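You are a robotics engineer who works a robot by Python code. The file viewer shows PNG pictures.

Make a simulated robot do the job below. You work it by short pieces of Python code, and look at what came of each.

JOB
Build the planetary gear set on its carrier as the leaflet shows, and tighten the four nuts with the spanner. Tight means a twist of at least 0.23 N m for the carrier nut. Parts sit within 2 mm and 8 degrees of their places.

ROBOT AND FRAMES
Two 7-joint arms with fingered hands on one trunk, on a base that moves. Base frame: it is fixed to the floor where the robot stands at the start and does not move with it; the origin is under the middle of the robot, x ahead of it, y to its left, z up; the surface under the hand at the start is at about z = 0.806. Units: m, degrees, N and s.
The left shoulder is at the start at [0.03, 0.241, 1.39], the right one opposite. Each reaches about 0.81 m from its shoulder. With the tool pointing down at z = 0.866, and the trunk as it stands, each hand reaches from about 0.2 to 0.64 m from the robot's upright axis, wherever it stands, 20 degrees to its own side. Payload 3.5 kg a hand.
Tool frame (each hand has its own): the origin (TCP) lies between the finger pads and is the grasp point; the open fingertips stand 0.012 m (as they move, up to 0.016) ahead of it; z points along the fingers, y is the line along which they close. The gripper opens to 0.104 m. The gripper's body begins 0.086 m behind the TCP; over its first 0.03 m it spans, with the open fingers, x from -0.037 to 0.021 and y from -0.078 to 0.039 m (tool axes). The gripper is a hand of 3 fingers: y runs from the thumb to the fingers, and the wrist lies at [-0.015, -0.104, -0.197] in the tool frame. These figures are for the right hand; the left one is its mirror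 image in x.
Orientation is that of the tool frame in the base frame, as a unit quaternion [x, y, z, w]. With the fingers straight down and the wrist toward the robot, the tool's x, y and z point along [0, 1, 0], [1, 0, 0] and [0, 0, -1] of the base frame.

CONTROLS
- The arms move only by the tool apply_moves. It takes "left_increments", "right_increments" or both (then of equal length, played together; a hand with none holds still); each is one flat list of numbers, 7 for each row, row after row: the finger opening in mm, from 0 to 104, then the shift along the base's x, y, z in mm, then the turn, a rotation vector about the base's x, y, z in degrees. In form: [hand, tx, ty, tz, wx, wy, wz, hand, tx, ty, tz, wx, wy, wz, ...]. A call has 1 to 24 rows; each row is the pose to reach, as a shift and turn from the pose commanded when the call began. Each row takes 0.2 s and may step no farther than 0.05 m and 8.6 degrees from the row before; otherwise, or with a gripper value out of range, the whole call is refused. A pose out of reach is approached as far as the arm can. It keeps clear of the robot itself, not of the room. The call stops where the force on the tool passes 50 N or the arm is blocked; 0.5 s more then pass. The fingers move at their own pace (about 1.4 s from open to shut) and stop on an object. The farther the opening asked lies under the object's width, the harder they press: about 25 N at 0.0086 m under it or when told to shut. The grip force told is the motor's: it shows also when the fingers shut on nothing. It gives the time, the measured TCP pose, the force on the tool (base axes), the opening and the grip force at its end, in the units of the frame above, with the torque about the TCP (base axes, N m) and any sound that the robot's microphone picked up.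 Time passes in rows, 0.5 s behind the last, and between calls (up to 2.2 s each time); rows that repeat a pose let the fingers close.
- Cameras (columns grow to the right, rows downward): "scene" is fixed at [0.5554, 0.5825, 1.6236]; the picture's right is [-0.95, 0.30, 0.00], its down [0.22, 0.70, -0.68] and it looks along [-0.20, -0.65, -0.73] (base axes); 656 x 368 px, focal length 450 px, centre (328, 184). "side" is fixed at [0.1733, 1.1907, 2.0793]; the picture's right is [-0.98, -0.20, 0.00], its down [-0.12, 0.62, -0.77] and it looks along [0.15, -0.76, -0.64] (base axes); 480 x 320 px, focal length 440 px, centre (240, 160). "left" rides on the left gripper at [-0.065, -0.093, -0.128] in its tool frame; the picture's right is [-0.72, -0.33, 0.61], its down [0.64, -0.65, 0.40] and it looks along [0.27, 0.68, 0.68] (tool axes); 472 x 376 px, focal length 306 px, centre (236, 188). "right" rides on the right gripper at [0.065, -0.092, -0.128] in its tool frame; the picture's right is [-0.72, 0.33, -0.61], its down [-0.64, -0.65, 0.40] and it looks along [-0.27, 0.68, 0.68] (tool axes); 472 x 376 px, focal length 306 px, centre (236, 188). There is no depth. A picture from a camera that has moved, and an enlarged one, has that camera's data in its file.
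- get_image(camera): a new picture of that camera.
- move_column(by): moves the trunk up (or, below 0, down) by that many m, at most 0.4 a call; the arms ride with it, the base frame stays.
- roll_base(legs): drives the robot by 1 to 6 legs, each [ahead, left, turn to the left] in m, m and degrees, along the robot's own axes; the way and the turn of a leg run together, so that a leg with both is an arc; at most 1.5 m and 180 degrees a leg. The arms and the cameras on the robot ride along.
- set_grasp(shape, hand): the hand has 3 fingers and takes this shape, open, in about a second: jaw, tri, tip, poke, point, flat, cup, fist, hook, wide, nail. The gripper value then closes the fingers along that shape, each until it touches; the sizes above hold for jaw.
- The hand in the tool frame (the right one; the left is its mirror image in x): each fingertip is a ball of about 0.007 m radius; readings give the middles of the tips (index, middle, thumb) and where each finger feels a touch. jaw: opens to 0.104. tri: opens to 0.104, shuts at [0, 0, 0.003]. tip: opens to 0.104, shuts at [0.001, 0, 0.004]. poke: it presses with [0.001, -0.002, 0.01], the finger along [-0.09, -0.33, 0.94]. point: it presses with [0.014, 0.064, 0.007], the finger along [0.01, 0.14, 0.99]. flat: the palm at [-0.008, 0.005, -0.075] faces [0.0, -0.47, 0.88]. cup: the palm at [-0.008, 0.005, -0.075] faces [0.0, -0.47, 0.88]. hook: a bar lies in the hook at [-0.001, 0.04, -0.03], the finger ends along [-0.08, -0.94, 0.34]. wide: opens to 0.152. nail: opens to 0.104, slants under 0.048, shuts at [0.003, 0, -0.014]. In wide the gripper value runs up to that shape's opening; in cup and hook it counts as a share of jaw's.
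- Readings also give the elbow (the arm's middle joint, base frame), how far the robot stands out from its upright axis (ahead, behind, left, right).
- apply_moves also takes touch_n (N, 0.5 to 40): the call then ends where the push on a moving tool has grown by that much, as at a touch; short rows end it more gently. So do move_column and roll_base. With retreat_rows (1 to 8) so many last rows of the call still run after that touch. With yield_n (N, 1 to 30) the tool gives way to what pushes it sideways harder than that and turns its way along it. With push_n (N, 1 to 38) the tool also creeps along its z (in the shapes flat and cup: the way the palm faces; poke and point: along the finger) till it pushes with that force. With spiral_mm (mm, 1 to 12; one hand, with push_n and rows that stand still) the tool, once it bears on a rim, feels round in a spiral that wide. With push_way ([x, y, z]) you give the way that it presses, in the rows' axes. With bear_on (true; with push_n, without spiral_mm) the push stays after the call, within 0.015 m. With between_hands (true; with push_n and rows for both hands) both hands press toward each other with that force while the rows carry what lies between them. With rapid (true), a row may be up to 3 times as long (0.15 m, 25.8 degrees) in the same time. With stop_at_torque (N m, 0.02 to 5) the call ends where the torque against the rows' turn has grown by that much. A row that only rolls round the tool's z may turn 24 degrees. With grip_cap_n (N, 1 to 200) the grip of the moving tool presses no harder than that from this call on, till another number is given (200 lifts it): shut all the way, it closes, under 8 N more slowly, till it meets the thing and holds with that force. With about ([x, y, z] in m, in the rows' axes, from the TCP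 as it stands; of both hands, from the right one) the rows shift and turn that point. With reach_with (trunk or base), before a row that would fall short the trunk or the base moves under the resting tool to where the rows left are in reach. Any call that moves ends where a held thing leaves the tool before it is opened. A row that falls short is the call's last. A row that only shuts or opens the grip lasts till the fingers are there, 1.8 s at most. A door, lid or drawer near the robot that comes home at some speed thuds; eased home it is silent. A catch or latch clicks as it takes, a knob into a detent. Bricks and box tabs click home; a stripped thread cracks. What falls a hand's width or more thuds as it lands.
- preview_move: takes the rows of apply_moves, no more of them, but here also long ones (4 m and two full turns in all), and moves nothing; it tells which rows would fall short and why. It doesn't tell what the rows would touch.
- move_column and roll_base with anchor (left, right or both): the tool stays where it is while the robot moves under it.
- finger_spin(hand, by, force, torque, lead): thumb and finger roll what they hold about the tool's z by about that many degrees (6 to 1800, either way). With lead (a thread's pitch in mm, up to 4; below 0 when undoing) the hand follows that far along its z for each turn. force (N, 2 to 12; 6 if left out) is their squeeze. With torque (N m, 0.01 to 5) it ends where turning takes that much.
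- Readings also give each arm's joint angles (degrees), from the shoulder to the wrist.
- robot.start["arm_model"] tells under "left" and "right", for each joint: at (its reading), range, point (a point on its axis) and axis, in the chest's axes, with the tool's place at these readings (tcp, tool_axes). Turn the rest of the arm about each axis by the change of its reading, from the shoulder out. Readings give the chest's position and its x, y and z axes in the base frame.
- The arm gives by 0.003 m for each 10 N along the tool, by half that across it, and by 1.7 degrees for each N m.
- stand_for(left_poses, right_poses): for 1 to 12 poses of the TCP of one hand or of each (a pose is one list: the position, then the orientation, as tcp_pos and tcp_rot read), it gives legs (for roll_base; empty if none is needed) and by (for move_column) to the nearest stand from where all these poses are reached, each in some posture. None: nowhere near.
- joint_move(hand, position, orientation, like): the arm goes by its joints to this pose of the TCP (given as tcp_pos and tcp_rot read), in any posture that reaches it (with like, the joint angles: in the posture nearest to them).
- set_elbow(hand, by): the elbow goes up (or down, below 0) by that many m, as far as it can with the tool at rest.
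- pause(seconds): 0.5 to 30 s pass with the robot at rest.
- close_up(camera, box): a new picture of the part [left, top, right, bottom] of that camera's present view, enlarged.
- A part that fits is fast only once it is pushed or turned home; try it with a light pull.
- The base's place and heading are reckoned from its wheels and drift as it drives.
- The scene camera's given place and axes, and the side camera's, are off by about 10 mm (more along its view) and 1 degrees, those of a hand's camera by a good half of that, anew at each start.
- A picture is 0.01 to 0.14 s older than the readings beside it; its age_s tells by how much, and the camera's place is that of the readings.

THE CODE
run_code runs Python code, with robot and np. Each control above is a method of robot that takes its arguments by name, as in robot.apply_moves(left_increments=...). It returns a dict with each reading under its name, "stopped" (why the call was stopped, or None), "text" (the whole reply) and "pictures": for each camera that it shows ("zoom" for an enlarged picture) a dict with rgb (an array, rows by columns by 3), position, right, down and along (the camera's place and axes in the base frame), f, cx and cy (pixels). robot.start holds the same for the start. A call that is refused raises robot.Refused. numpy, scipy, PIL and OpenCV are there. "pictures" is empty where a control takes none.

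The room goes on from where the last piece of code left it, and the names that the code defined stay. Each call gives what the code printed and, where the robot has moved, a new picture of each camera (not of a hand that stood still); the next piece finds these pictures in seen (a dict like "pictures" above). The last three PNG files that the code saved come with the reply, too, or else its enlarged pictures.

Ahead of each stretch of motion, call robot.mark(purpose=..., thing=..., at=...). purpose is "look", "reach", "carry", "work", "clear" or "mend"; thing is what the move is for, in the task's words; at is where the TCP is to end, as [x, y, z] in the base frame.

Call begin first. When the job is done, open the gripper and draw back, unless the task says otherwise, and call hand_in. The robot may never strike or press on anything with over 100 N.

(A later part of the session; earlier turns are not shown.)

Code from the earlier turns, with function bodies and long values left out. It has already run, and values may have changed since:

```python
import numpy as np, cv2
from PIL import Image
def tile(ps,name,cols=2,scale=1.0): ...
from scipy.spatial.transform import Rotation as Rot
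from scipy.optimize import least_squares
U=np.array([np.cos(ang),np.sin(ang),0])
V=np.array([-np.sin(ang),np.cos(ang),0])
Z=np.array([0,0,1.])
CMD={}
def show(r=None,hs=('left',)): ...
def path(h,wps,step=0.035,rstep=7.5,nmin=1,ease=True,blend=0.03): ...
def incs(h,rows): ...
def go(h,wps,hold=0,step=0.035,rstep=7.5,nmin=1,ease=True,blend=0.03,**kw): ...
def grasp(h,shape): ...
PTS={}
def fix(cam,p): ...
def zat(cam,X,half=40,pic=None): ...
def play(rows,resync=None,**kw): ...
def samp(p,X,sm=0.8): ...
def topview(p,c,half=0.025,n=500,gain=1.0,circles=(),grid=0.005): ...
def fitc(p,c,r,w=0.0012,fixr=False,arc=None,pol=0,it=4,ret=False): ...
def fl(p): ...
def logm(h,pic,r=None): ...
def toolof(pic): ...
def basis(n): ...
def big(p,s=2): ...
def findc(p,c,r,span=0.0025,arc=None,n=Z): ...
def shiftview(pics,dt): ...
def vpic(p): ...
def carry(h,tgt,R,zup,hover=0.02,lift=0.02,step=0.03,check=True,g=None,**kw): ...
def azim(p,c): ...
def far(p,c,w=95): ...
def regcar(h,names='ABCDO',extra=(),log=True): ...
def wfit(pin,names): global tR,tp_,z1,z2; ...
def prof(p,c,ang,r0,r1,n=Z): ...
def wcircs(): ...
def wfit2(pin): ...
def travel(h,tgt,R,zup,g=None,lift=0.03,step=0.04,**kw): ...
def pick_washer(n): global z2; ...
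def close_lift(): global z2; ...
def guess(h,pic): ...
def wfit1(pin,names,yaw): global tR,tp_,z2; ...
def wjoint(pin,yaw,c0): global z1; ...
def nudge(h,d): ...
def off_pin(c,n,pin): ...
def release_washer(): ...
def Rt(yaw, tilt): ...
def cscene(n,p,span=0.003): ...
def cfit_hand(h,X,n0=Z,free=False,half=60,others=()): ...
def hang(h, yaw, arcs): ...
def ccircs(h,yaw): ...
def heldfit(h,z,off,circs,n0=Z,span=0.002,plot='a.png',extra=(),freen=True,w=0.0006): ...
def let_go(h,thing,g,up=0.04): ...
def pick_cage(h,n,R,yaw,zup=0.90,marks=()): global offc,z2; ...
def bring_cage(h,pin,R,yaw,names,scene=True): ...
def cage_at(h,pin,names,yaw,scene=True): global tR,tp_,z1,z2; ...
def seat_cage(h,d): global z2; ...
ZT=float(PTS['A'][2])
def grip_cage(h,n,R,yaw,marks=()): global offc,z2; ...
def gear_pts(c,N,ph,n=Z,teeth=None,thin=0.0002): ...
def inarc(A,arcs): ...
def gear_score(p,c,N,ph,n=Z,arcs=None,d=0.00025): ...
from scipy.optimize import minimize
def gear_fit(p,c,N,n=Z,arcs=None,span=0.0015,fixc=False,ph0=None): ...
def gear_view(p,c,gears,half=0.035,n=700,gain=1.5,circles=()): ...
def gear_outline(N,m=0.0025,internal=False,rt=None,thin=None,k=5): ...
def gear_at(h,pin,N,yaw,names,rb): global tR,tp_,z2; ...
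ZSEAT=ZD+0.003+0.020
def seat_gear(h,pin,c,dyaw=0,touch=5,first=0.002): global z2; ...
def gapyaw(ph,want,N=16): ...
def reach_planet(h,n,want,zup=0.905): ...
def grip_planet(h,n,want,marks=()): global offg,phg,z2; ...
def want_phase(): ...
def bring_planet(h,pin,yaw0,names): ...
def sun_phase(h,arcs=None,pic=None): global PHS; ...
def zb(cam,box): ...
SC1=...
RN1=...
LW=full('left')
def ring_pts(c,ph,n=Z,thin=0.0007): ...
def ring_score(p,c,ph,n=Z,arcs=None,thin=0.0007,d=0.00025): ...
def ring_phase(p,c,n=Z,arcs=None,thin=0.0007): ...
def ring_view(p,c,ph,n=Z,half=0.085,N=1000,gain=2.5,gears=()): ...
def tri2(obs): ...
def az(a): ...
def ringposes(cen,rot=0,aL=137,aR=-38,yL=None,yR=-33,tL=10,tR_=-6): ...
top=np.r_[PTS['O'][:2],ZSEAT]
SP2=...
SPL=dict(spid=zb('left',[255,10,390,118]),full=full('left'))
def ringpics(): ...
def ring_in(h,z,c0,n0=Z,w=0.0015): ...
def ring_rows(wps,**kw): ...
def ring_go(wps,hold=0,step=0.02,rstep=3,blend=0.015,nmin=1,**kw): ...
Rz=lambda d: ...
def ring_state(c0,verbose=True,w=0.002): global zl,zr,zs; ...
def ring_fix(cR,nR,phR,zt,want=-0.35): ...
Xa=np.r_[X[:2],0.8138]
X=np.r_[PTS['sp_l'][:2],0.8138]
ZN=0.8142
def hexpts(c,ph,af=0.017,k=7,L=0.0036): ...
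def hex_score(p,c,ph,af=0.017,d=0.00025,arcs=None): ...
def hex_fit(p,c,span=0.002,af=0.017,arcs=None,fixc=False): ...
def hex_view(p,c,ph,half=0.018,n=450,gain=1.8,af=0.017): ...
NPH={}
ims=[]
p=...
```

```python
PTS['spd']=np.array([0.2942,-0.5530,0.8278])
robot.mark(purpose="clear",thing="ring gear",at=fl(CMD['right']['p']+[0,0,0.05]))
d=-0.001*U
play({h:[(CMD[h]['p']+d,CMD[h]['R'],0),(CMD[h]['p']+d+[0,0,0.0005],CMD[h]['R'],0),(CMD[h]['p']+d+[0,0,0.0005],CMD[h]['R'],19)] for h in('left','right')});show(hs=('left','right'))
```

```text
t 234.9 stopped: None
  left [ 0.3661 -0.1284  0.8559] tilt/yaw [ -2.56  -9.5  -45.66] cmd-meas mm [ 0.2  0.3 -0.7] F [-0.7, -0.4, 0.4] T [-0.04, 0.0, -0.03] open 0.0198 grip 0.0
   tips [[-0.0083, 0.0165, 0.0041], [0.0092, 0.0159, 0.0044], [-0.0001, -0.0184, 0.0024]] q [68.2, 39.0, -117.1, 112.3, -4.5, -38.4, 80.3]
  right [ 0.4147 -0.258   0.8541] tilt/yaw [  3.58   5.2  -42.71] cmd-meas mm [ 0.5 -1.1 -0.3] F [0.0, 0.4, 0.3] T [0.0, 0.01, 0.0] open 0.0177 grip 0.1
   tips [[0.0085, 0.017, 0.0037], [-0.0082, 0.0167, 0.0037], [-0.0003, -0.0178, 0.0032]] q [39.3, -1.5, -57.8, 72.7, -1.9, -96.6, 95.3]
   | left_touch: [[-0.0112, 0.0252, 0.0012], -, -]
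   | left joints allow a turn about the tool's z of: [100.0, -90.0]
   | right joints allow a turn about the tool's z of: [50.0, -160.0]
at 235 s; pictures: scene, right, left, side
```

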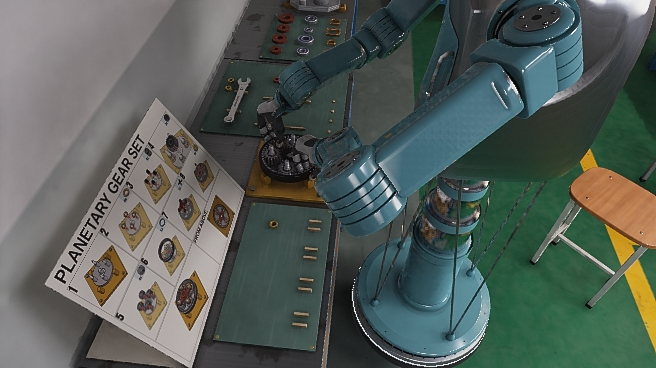

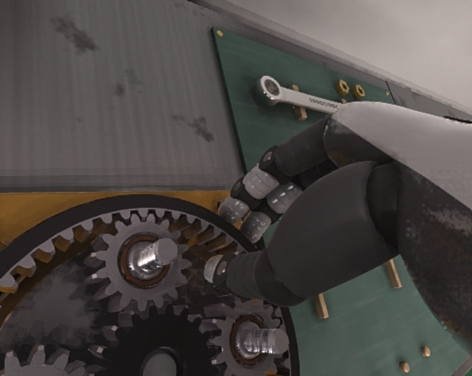

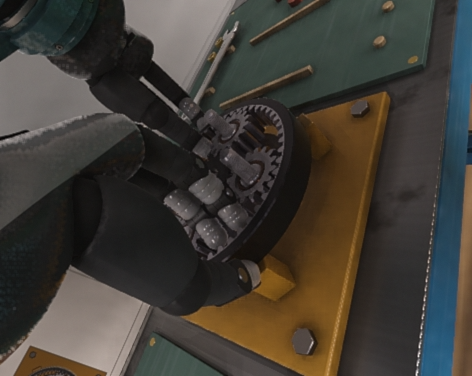

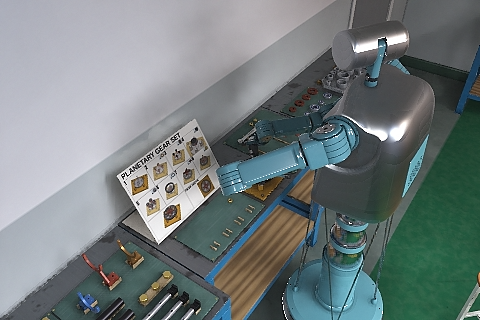

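```python
YS=45-1.7;Rs=Rt(YS,1.5);tgs=PTS['spd']-Rs.apply([0,0.0,-0.0025])
robot.mark(purpose="reach",thing="spider",at=fl(tgs))
pR=CMD['right']['p'];pL=CMD['left']['p'];wl=np.r_[(PTS['n1']+0.025*V)[:2],0.895]
rr=path('right',[(pR+[0,0,0.016],None,None),(np.r_[pR[:2],0.895],None,None),(np.r_[(pR+(tgs-pR)*0.25)[:2],0.905],Rt(-22,-3),40),(tgs+[0,0,0.05],Rs,62),(tgs+[0,0,0.022],Rs,62)],step=0.03,blend=0.012)
rl=path('left',[(pL+[0,0,0.016],None,None),(np.r_[pL[:2],0.898],None,None),(np.r_[(pL+(wl-pL)*0.4)[:2],0.905],Rt(-52,6),30),(wl,Rt(-61.5,0),40)],step=0.022,blend=0.012)
n=max(len(rr),len(rl));print(len(rr),len(rl));pad=lambda r:r+[r[-1]]*(n-len(r))
t=robot.preview_move(left_increments=incs('left',pad(rl)),right_increments=incs('right',pad(rr)))['text'];print(t)
if 'every row' in t:
    play({'left':rl,'right':rr});show(hs=('left','right'))
    zc=zat('scene',top,42);zl=zat('left',top,85);tile([big(zc,1.3),big(zl,1.3)],'a.png')
```

```text
16 11
every row is in reach
left fingertips at the last pose, as now bent (base frame): [[0.477, -0.029, 0.891], [0.495, -0.026, 0.891], [0.483, 0.006, 0.892]]
right fingertips at the last pose, as now bent (base frame): [[0.307, -0.539, 0.844], [0.313, -0.556, 0.844], [0.277, -0.559, 0.844]]
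t 240.1 stopped: None
  left [ 0.4831 -0.012   0.8958] tilt/yaw [  0.    -0.26 -61.4 ] cmd-meas mm [ 1.2  1.3 -0.8] F [0.7, 0.0, -0.4] T [0.01, 0.02, -0.02] open 0.0397 grip 0.1
   tips [[-0.0095, 0.0272, 0.0032], [0.0084, 0.0259, 0.0045], [0.0002, -0.0284, 0.0034]] q [73.3, 57.6, -103.2, 98.3, 93.2, -27.2, -30.2]
  right [ 0.2951 -0.5528  0.848 ] tilt/yaw [-0.4  -1.48 43.44] cmd-meas mm [-0.8 -0.2 -0.7] F [-0.4, -0.7, -0.1] T [-0.02, -0.01, 0.01] open 0.0626 grip 0.1
   tips [[0.0082, 0.0373, 0.0037], [-0.0083, 0.0373, 0.0045], [-0.0007, -0.0383, 0.0026]] q [41.1, 56.8, -61.4, 75.6, 97.8, -35.2, -47.0]
   | left joints allow a turn about the tool's z of: [160.0, 0.0]
   | right joints allow a turn about the tool's z of: [10.0, -60.0]
at 240 s; pictures: scene, right, left, side, a.png
```

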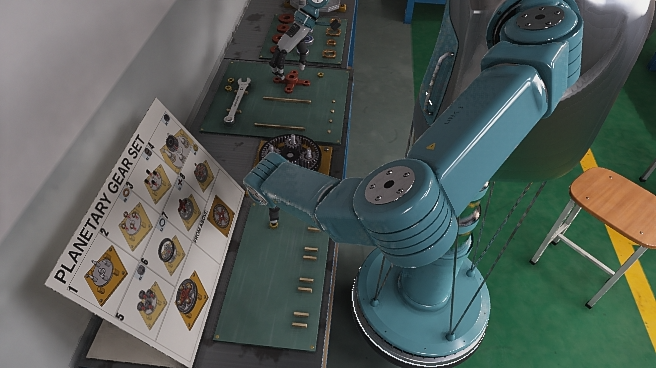

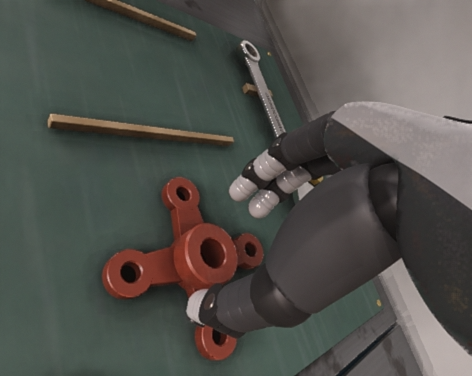

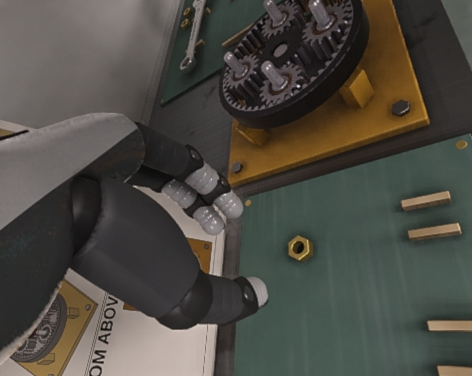

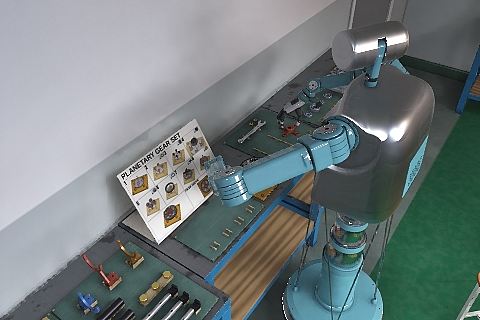

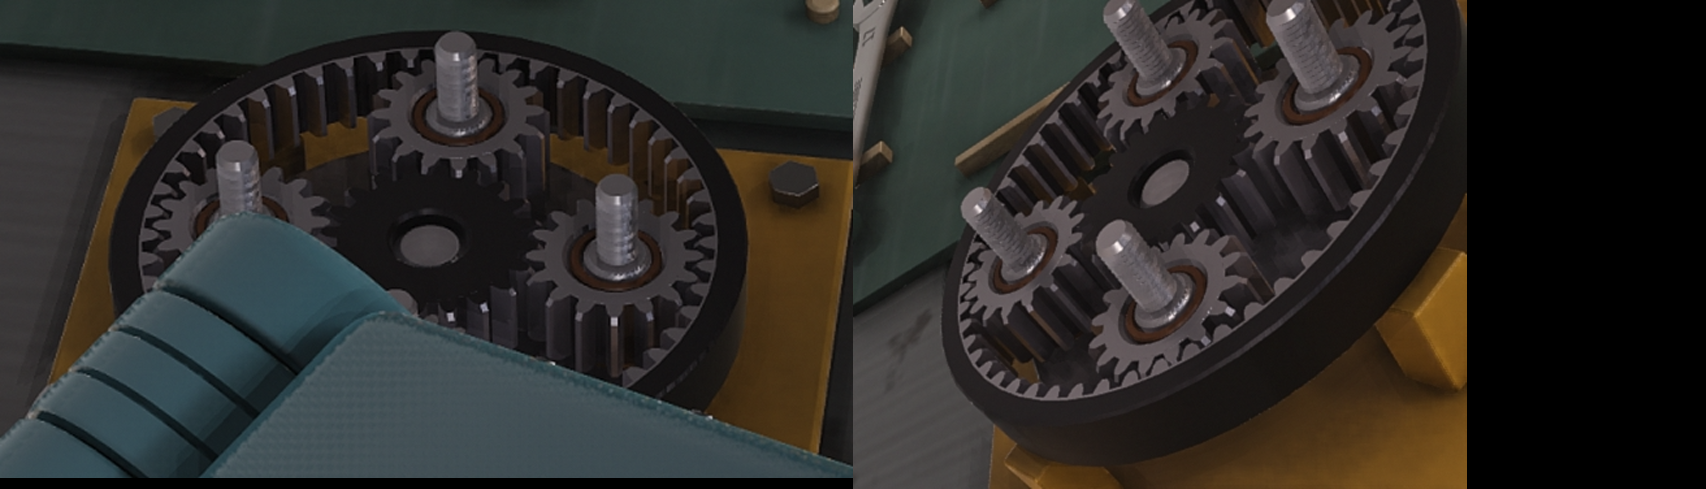

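```python
c_,r_,q=fitc(zc,top,0.06879,w=0.002,arc=[(180,360)],pol=-1,it=7,fixr=True);print('ring off',(c_-top)@U*1e3,(c_-top)@V*1e3,q)
HB=0.014
def spider_fit(z,c,ph,bosses,n=Z,hubarc=None,w=0.0012,verbose=True):
    """c: hub top centre; returns c, ph from boss circles and hub"""
    obs=[]
    a=azim(z,c)
    ch,r,q=fitc(z,c,0.0091,w=w,arc=[(a+95,a+265)],fixr=True);obs.append((0,None,ch,q))
    for k in bosses:
        X=c-HB*Z+0.045*az(ph+90*k);a=azim(z,X)
        c1,s=findc(z,X,0.0053,arc=[(a+95,a+265)],span=0.0015)
        cb,r,q=fitc(z,c1,0.0053,w=0.0005,arc=[(a+95,a+265)],fixr=True);obs.append((1,k,cb,q))
    def f(x):
        out=[]
        for t,k,P,q in obs:
            M=x[:2]+(0.045*az(x[2]+90*k)[:2] if t else 0);out+=list((P[:2]-M)*q/0.0002)
        return out
    s=least_squares(f,np.r_[c[:2],ph],x_scale=[1e-3,1e-3,1],loss='soft_l1')
    if verbose: print('spider',s.x.round(4),[float(o[3]) for o in obs],'resid mm',(s.fun*0.2).round(2))
    return np.r_[s.x[:2],c[2]],s.x[2]
z2=zb('right',[85,165,310,376-32]) if False else zb('right',[60,165,325,376]);logm('right',z2)
shiftview([z2],guess('right',z2)-toolof(z2)[0]);tp_,tR=toolof(z2)
cS,phS=spider_fit(z2,PTS['spd'],-1.7,[1,2,0]);print(cS-PTS['spd'])
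print(prof(z2,cS,200,0.016,0.022),prof(z2,cS,20,0.016,0.022))
CMD['right'].update(p=tp_.copy(),R=tR);Rs=Rt(45+phS,1.5);tgs=cS-Rs.apply([0,-0.0003,-0.0022])
go('right',[(tgs+[0,0,0.012],Rs,56),(tgs,Rs,54)],step=0.008,blend=0.004)
go('right',[(None,None,0)],grip_cap_n=14);show(hs=('right',))
```

```text
ring off 0.3727634774566503 -0.4562731921300615 0.75
spider [ 0.2947 -0.5519 -1.6709] [0.63, 0.65, 0.68, 0.6] resid mm [ 0.07 -0.02 -0.01 -0.09  0.02  0.01 -0.1   0.12]
[0.0005 0.0011 0.    ]
[(17.28, 3.9), (19.44, 4.3)] [(18.52, 3.4)]
t 242.7 stopped: None
  right [ 0.2954 -0.553   0.8252] tilt/yaw [-0.72 -1.66 43.45] cmd-meas mm [-0.4  1.3  0.4] F [-0.5, 0.9, 1.9] T [0.04, -0.03, 0.03] open 0.0326 grip 13.9
   tips [[0.0088, 0.0215, 0.0044], [-0.008, 0.0256, 0.0036], [0.0, -0.0268, 0.0031]] q [39.4, 53.9, -60.6, 71.1, 99.3, -34.4, -51.4]
   | left_mean force: [0.0, -0.05, -0.19]
   | right_mean force: [0.37, 0.6, 0.31]
   | right_touch: [[0.0083, 0.0182, 0.0068], [-0.012, 0.0237, 0.0113], [-0.0001, -0.0201, 0.0038]]
   | right joints allow a turn about the tool's z of: [10.0, -50.0]
at 243 s; pictures: scene, right, side, 697_zoom.png
```

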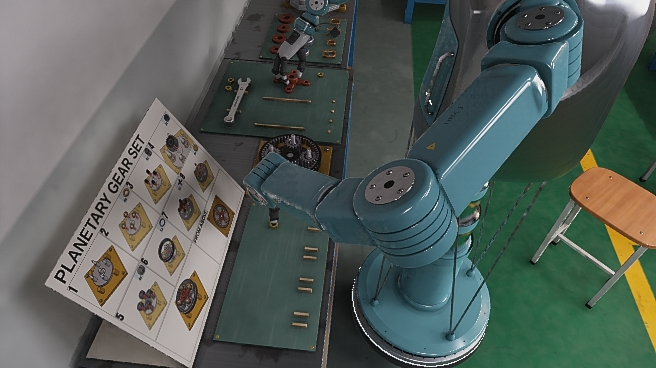

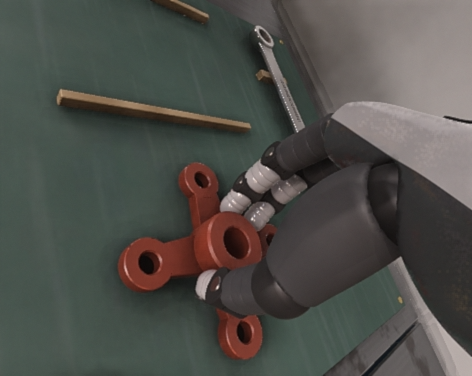

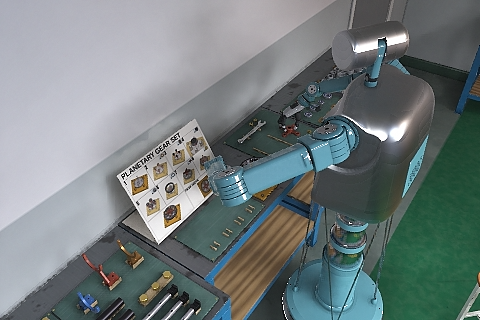

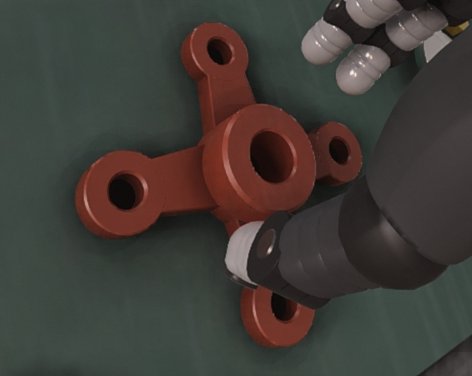

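```python
robot.mark(purpose="mend",thing="spider",at=fl(CMD['right']['p']+[0,0,0.0025]))
p1=CMD['right']['p']+[0,0,0.0022];R=CMD['right']['R']
play({'right':[(CMD['right']['p'],R,46),(p1,R,46),(p1,R,46),(p1,R,0)]},grip_cap_n=14);show(hs=('right',))
z2=zb('right',[60,150,344,376]);logm('right',z2);shiftview([z2],guess('right',z2)-toolof(z2)[0]);tp_,tR=toolof(z2)
cS,phS=spider_fit(z2,cS,phS,[1,2,3],w=0.002);offs=tR.inv().apply(cS-tp_);print('hub in tool',offs)
```

```text
t 245.6 stopped: None
  right [ 0.2941 -0.5517  0.8269] tilt/yaw [-0.63 -1.53 43.45] cmd-meas mm [ 0.9 -0.   0.9] F [0.1, -1.1, 0.7] T [0.04, 0.0, 0.01] open 0.0317 grip 8.4
   tips [[0.0088, 0.0215, 0.0044], [-0.0075, 0.0222, 0.0034], [0.0004, -0.0245, 0.0034]] q [39.5, 54.1, -60.7, 71.6, 98.9, -34.5, -50.8]
   | left_mean force: [-0.07, 0.06, 0.11]
   | right_mean force: [0.42, 0.29, 0.1]
   | right_touch: [[0.0061, 0.0163, 0.0028], [-0.0066, 0.0184, 0.004], [-0.0012, -0.0192, 0.0031]]
   | right joints allow a turn about the tool's z of: [10.0, -50.0]
spider [ 0.2946 -0.5553 -3.4332] [0.72, 0.21, 0.75, 0.56] resid mm [ 0.06 -0.07 -0.02  0.28  0.01 -0.08 -0.07  0.17]
hub in tool [-0.0037 -0.0005 -0.0013]
at 246 s; pictures: scene, side, 702_zoom.png
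```

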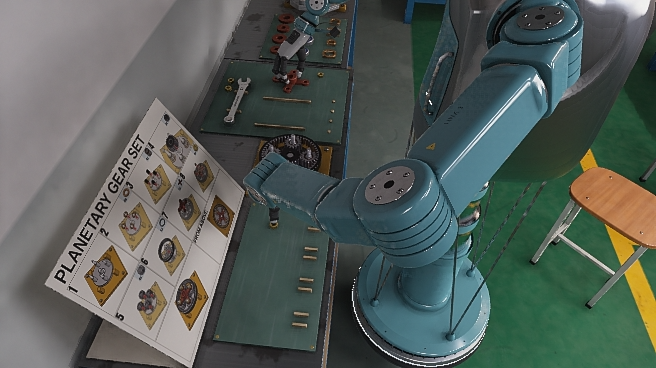

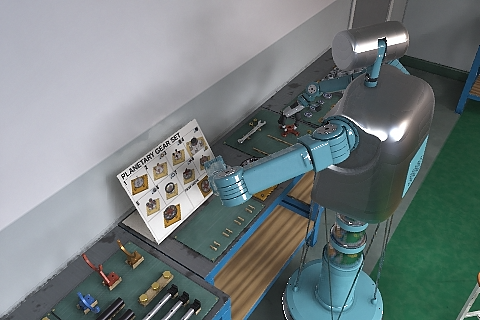

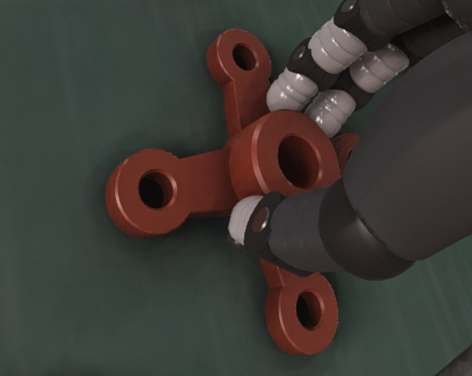

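```python
CMD['right'].update(p=tp_.copy(),R=tR)
Rs=Rz(-phS)*tR;tg=np.r_[top[:2],ZT+0.022+0.005]-Rs.apply(offs)
robot.mark(purpose="carry",thing="spider",at=fl(tg-[0,0,0.0275]))
carry('right',tg,Rs,0.921,lift=0.03,step=0.035);show(hs=('right',))
z2=zb('right',[60,150,344,376]);zl=zat('left',top+[0,0,0.025],85);zs=zat('scene',top+[0,0,0.025],42)
tile([big(z2,1.5),big(zl,1.5),zs],'a.png')
```

```text
t 246.6 stopped: stopped in row 3 (right hand): the held thing left the tool; the commanded pose is now the measured one
  right [ 0.297  -0.5482  0.8596] tilt/yaw [-0.65 -1.42 43.29] cmd-meas mm [0. 0. 0.] F [0.1, -0.7, -0.3] T [0.01, -0.01, 0.0] open 0.0116 grip 0.0
   tips [[0.0085, 0.0129, 0.0039], [-0.0094, 0.013, 0.0042], [0.0004, -0.0141, 0.0026]] q [42.7, 58.4, -63.2, 79.0, 95.6, -34.8, -42.7]
   | right joints allow a turn about the tool's z of: [10.0, -70.0]
   | stopped in row 3 (right hand): the held thing left the tool; the commanded pose is now the measured one
at 247 s; pictures: scene, right, side, a.png
```

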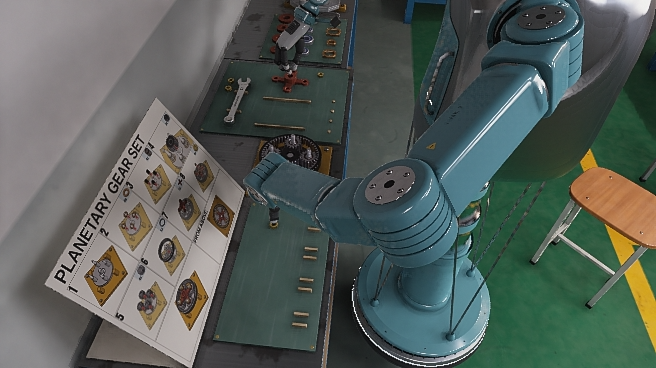

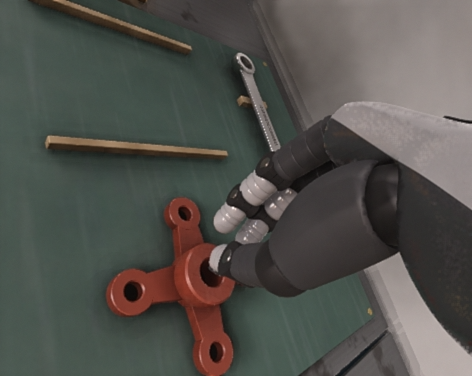

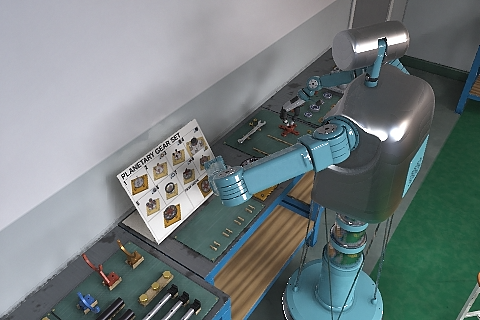

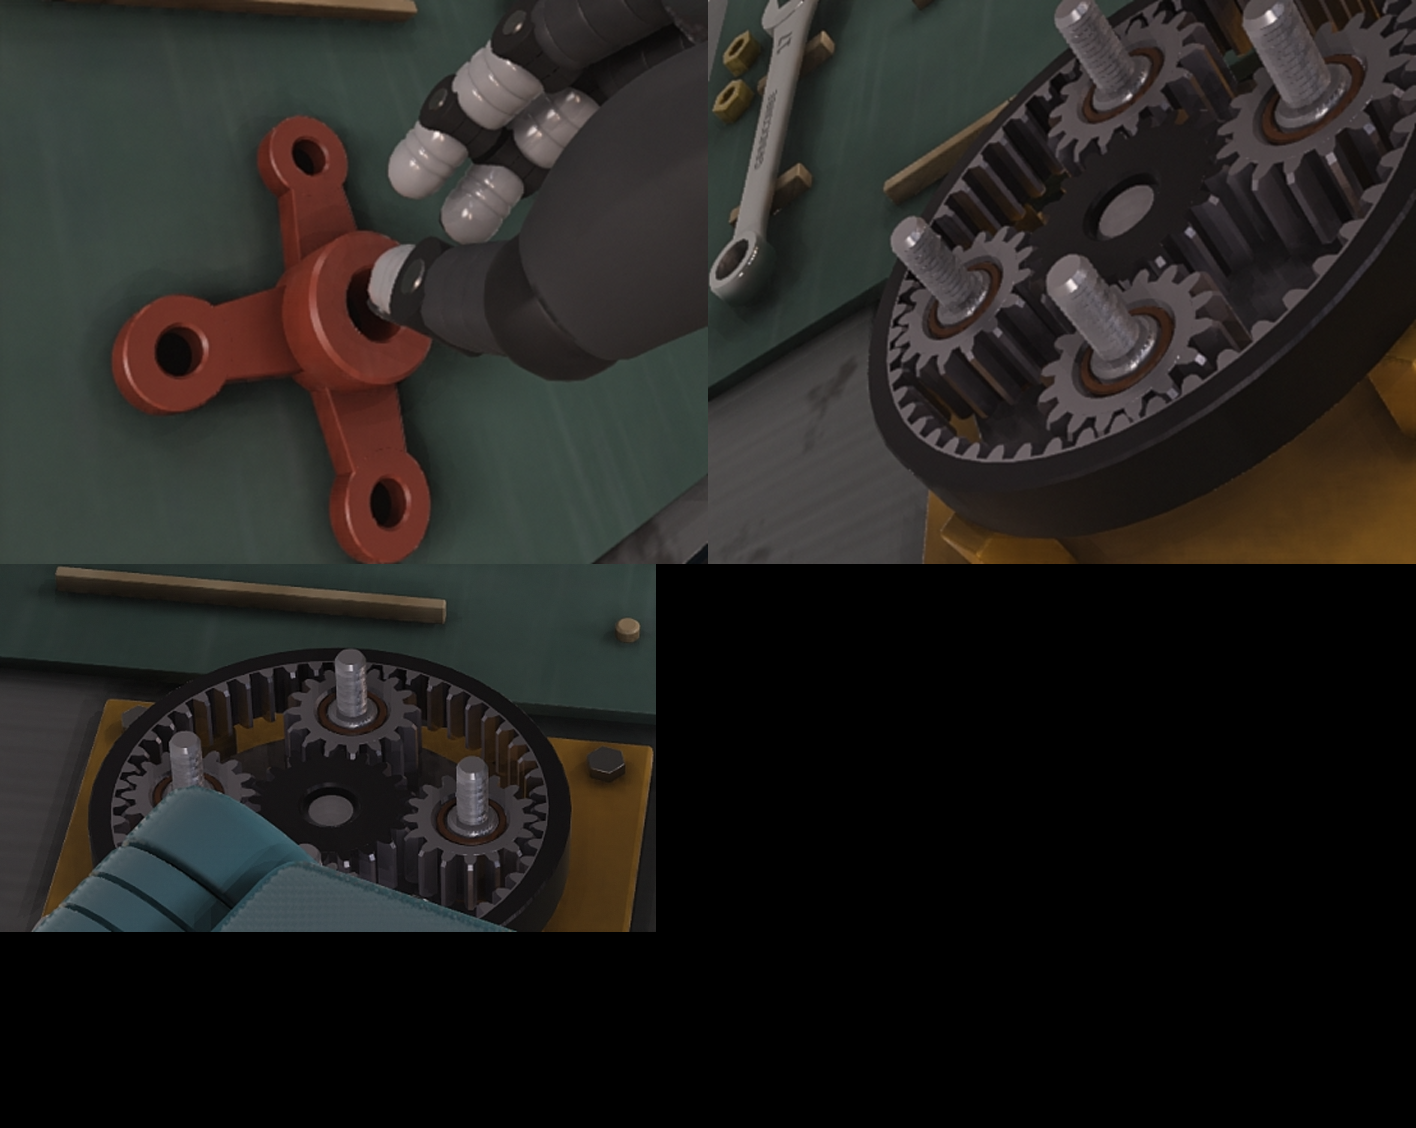

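```python
robot.mark(purpose="mend",thing="spider",at=fl(PTS['spd']-[0,0,0.008]))
grasp('right','tip');show(hs=('right',))
z2=zb('right',[60,150,344,376]);logm('right',z2);shiftview([z2],guess('right',z2)-toolof(z2)[0]);tp_,tR=toolof(z2)
X=np.r_[cS[:2],0.8138]
Image.fromarray(topview(z2,X,0.065,700,1.8,circles=[(X+0.045*az(phS+90*k),0.0053) for k in range(4)],grid=0.01)).save('a.png')
```

```text
t 247.8 stopped: None
  right [ 0.2951 -0.5463  0.8599] tilt/yaw [-0.76 -1.44 43.29] cmd-meas mm [ 1.9 -1.9 -0.3] F [-0.3, 0.0, 0.0] T [0.03, -0.03, 0.01] open 0.0927 grip 0.0
   tips [[0.001, 0.0588, 0.0022], [-0.0095, -0.0036, -0.0466], [-0.0002, -0.0567, 0.0014]] q [42.7, 58.3, -63.2, 78.9, 95.6, -34.7, -42.7]
at 248 s; pictures: scene, right, side, a.png
```

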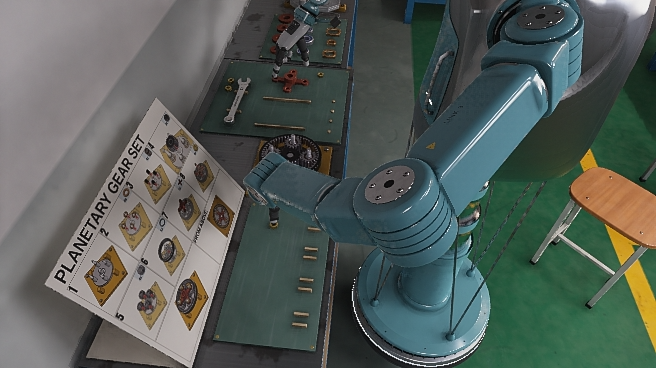

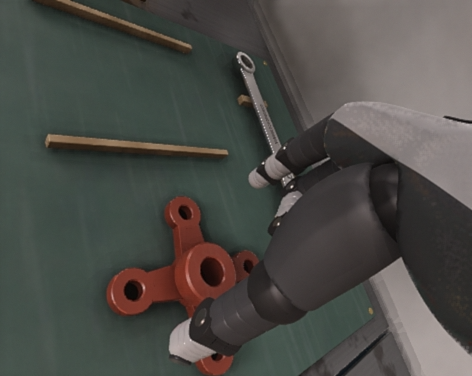

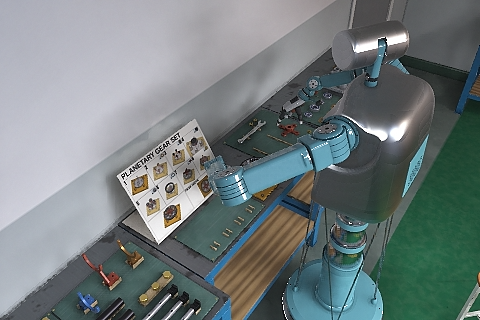

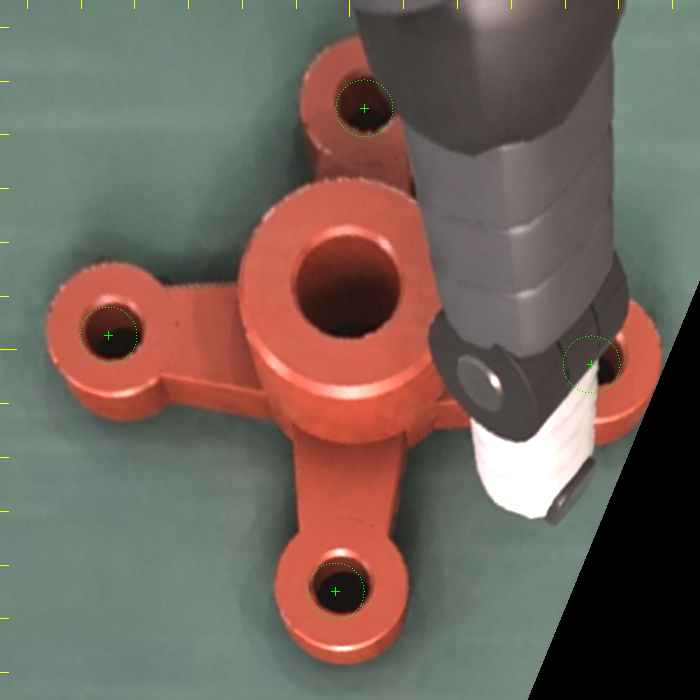

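```python
cS,phS=spider_fit(z2,cS+[0,-0.0008,0],-2.5,[1,2,0],w=0.002)
CMD['right'].update(p=tp_.copy(),R=tR);Rs=Rt(45+phS,1.0);tgs=np.r_[cS[:2],0.8175]-Rs.apply([0.0005,0,0.0033])
go('right',[(tgs+[0,0,0.02],Rs,56),(tgs,Rs,52)],step=0.008,blend=0.006,hold=1);show(hs=('right',))
z2=zb('right',[60,150,344,376]);logm('right',z2);shiftview([z2],guess('right',z2)-toolof(z2)[0]);tp_,tR=toolof(z2)
cS,phS=spider_fit(z2,cS,phS,[1,2,3],w=0.002);offs=tR.inv().apply(cS-tp_);print('hub in tool',offs)
```

```text
spider [ 0.2954 -0.5565 -2.9182] [0.7, 0.68, 0.7, 0.6] resid mm [ 0.11 -0.1  -0.01  0.01  0.    0.02 -0.13  0.08]
t 250.0 stopped: None
  right [ 0.2967 -0.5573  0.8209] tilt/yaw [-0.62 -0.95 42.14] cmd-meas mm [-1.2  0.3 -0.1] F [-0.3, -0.4, -0.5] T [-0.01, 0.02, 0.06] open 0.0518 grip 0.1
   tips [[0.0005, 0.0327, 0.004], [-0.0096, -0.0042, -0.0471], [0.0009, -0.0345, 0.0027]] q [40.2, 52.9, -61.6, 69.1, 98.8, -33.8, -50.6]
   | right joints allow a turn about the tool's z of: [10.0, -40.0]
spider [ 0.2962 -0.5568 -3.0518] [0.56, 0.75, 0.68, 0.46] resid mm [ 0.04 -0.02  0.01  0.01 -0.04  0.01 -0.   -0.01]
hub in tool [ 0.0002 -0.0002 -0.0072]
at 250 s; pictures: scene, right, side, 714_zoom.png
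```

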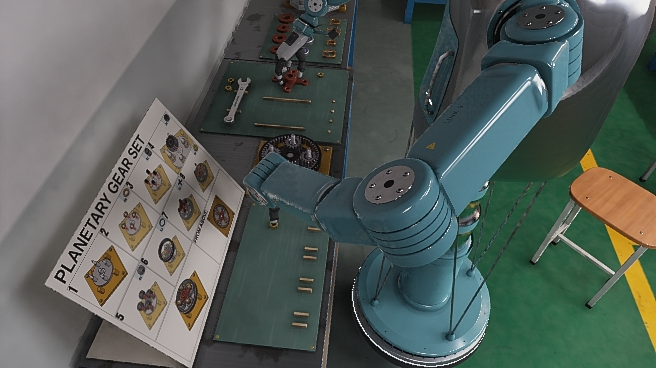

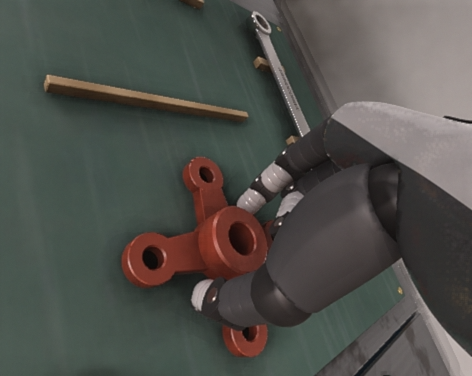

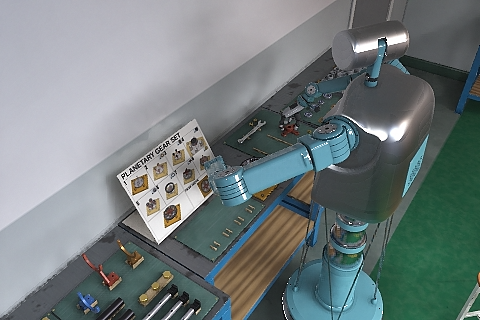

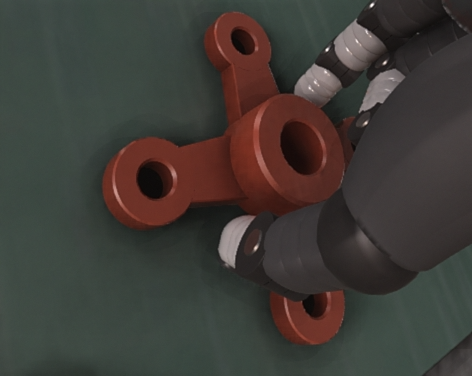

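```python
go('right',[(None,None,0)],grip_cap_n=13,hold=2);show(hs=('right',))
robot.mark(purpose="carry",thing="spider",at=fl(np.r_[top[:2],0.874]))
go('right',[(CMD['right']['p']+[0,0,0.012],None,None)],step=0.004,hold=2);show(hs=('right',))
z2=zb('right',[60,150,344,376]);logm('right',z2);Image.fromarray(big(z2)).save('a.png')
```

```text
t 251.7 stopped: None
  right [ 0.2966 -0.5573  0.8207] tilt/yaw [-0.62 -0.95 42.14] cmd-meas mm [-1.1  0.3  0.1] F [-0.9, 0.1, 0.5] T [0.0, -0.01, 0.02] open 0.0349 grip 12.4
   tips [[0.0008, 0.0228, 0.0041], [-0.0086, -0.0037, -0.0533], [0.0, -0.0253, 0.0029]] q [40.1, 52.9, -61.6, 69.0, 98.8, -33.7, -50.7]
   | left_mean force: [0.1, -0.12, -0.04]
   | right_mean force: [-0.07, -0.3, 0.24]
   | right_touch: [[0.0003, 0.0188, 0.0026], -, [-0.0001, -0.0193, 0.0028]]
   | right joints allow a turn about the tool's z of: [10.0, -40.0]
t 253.3 stopped: None
  right [ 0.2969 -0.5578  0.8322] tilt/yaw [-0.62 -0.95 42.14] cmd-meas mm [-1.4  0.8  0.6] F [-0.1, -1.2, -3.6] T [0.01, 0.0, 0.01] open 0.0345 grip 12.9
   tips [[0.0008, 0.0228, 0.0041], [-0.0099, -0.0025, -0.0574], [0.0, -0.0253, 0.0029]] q [40.9, 54.6, -61.8, 71.9, 97.4, -34.2, -47.8]
   | left_mean force: [-0.01, 0.36, -0.11]
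   | right_mean force: [0.24, -0.07, -3.45]
   | right_touch: [[-0.0001, 0.019, 0.0033], -, [0.0012, -0.0188, 0.0028]]
   | right joints allow a turn about the tool's z of: [0.0, -50.0]
at 253 s; pictures: scene, right, side, a.png
```

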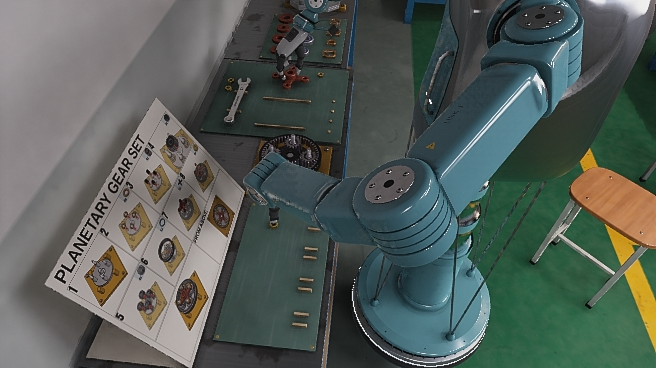

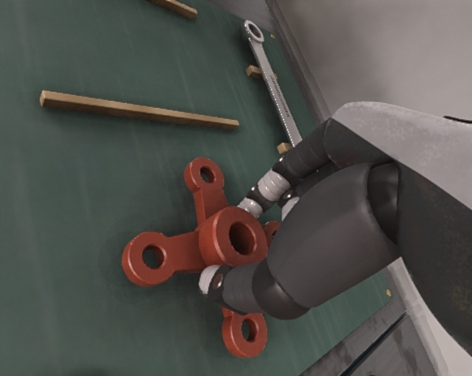

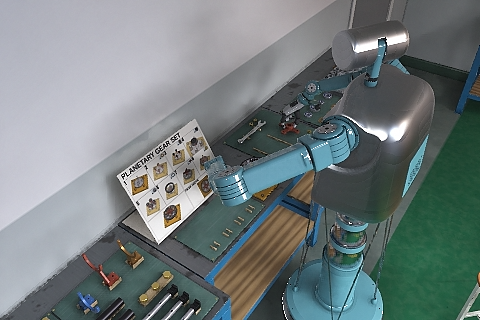

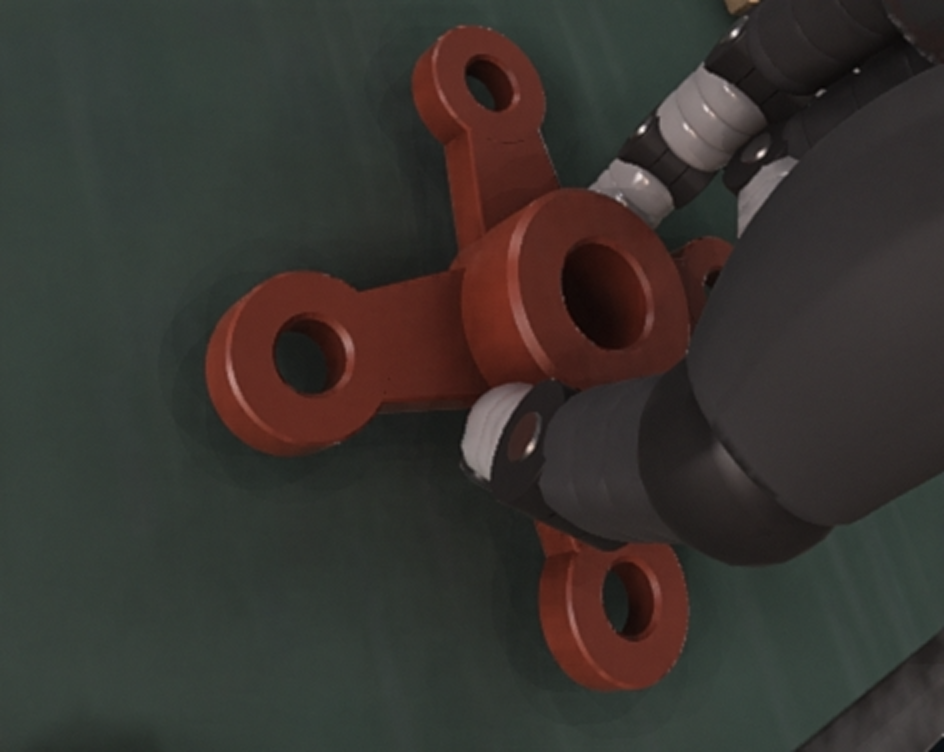

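```python
def rigid_fit(pics,c,R,circs,w=0.001,it=6,sig=(0.003,5.)):
    """circs: (pic index, centre in body frame, radius, side) side: 'near'/'far'/arc half widths relative to the view"""
    c=np.array(c,float);c0=c.copy();R0=R
    for k in range(it):
        n=R.apply(Z);a,b=basis(n);data=[]
        for ip,o,r,side,hw in circs:
            p=pics[ip];C=c+R.apply(o);a0=azim(p,C)+(180 if side=='near' else 0 if side=='far' else side)
            th=np.radians(np.arange(a0-hw,a0+hw,4.));D=np.cos(th)[:,None]*a+np.sin(th)[:,None]*b
            s=np.linspace(-w,w,41);I=samp(p,C+D[:,None,:]*(r+s)[None,:,None]);g=np.linalg.norm(np.gradient(I,axis=1),axis=2)
            ok=~np.isnan(g).any(1);g=np.nan_to_num(g);j=np.clip(g.argmax(1),1,39);i=np.arange(len(th))
            aa,bb,cc=g[i,j-1],g[i,j],g[i,j+1];e=s[j]+np.clip(0.5*(aa-cc)/np.minimum(aa-2*bb+cc,-1e-9),-1,1)*(s[1]-s[0])
            if ok.sum()<3: continue
            ok&=(bb>0.3*np.median(bb[ok]))&(j>1)&(j<39);E=(C+D*(r+e)[:,None])[ok];cam=fix(p['cam'],p)['position'];data.append((cam,E-cam,np.array(o),r,len(th)))
        def unp(x): return c+x[:3],Rot.from_rotvec(x[3:]*20)*R
        def f(x,split=False):
            cc,RR=unp(x);nn=RR.apply(Z);out=[]
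            for cam,d,o,r,_ in data:
                q=cc+RR.apply(o);P=cam+d*(((q-cam)@nn)/(d@nn))[:,None];out.append(np.linalg.norm(P-q,axis=1)-r)
            if split: return out
            return np.concatenate(out+[(cc-c0)/sig[0]*1e-4,(RR*R0.inv()).as_rotvec(degrees=True)/sig[1]*1e-4])
        sol=least_squares(f,np.zeros(6),loss='cauchy',f_scale=0.00008,x_scale=1e-3);rs=f(sol.x,True);c,R=unp(sol.x);w=max(w*0.65,0.00035)
    return c,R,[(round(float((np.abs(r_)<0.00012).sum()/d[4]),1),round(float(np.median(r_))*1e3,2) if len(r_) else None) for r_,d in zip(rs,data)]
def spider_model(ip,bosses):
    m=[(ip,[0,0,0],0.0186,'far',70),(ip,[0,0,0],0.0091,'near',80)]
    for k in bosses:
        o=0.045*az(90*k)-HB*Z;m+=[(ip,o,0.0053,'near',75),(ip,o,0.01245,'side',60)][:1]
        m+=[(ip,o,0.01245,90,40),(ip,o,0.01245,-90,40)]
    return m
def say(c,R,ref=None):
    n=R.apply(Z);x=R.apply(U);ref=top if ref is None else ref
    print('c',c,'off u,v',((c-ref)@U*1e3).round(2),((c-ref)@V*1e3).round(2),'tilt',np.degrees([n@U,n@V]).round(2),'yaw',round(np.degrees(np.arctan2(x@V,x@U)),2))
tp_,tR=toolof(z2);c1,R1,q=rigid_fit([z2],tp_+tR.apply(offs),Rz(phS),spider_model(0,[1,2,3]),w=0.0015);say(c1,R1);print(q,'tool',tR.inv().apply(c1-tp_))
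offs=tR.inv().apply(c1-tp_);Rrel=tR.inv()*R1
n1_=R1.apply(Z)
if np.degrees(np.arccos(n1_[2]))<5:
    Rs=Rrel.inv();tg=np.r_[top[:2],ZT+0.022+0.005]-Rs.apply(offs)
    carry('right',tg,Rs,0.916,lift=0.025,step=0.028);show(hs=('right',))
    z2=zb('right',[60,150,344,376]);zl=zat('left',top+[0,0,0.025],85);zs=zat('scene',top+[0,0,0.025],42)
    tile([big(z2,1.5),big(zl,1.5),zs],'a.png')
```

```text
c [ 0.2952 -0.5568  0.84  ] off u,v 59.21 -373.04 tilt [-0.63  0.23] yaw -3.95
[(0.3, -0.09), (0.3, -0.11), (0.4, -0.0), (0.6, 0.01), (0.1, 0.14), (0.3, 0.14), (0.3, 0.02), (0.4, -0.01), (0.5, 0.0), (0.2, 0.07), (0.6, 0.02)] tool [ 0.0003 -0.0001 -0.0071]
t 257.4 stopped: None
  right [ 0.3933 -0.1929  0.9012] tilt/yaw [-0.04 -1.06 45.92] cmd-meas mm [-0.9  1.   0.3] F [0.6, -0.3, -3.2] T [0.02, 0.0, -0.03] open 0.0345 grip 12.7
   tips [[0.0008, 0.0228, 0.0041], [-0.0099, -0.0025, -0.0574], [-0.0015, -0.0241, 0.0022]] q [46.9, 20.7, -71.8, 99.4, 30.8, -59.8, 27.6]
   | right_touch: [[0.0005, 0.0191, 0.0025], -, [0.0005, -0.0196, 0.0036]]
   | right joints allow a turn about the tool's z of: [90.0, -110.0]
at 257 s; pictures: scene, right, side, a.png
```

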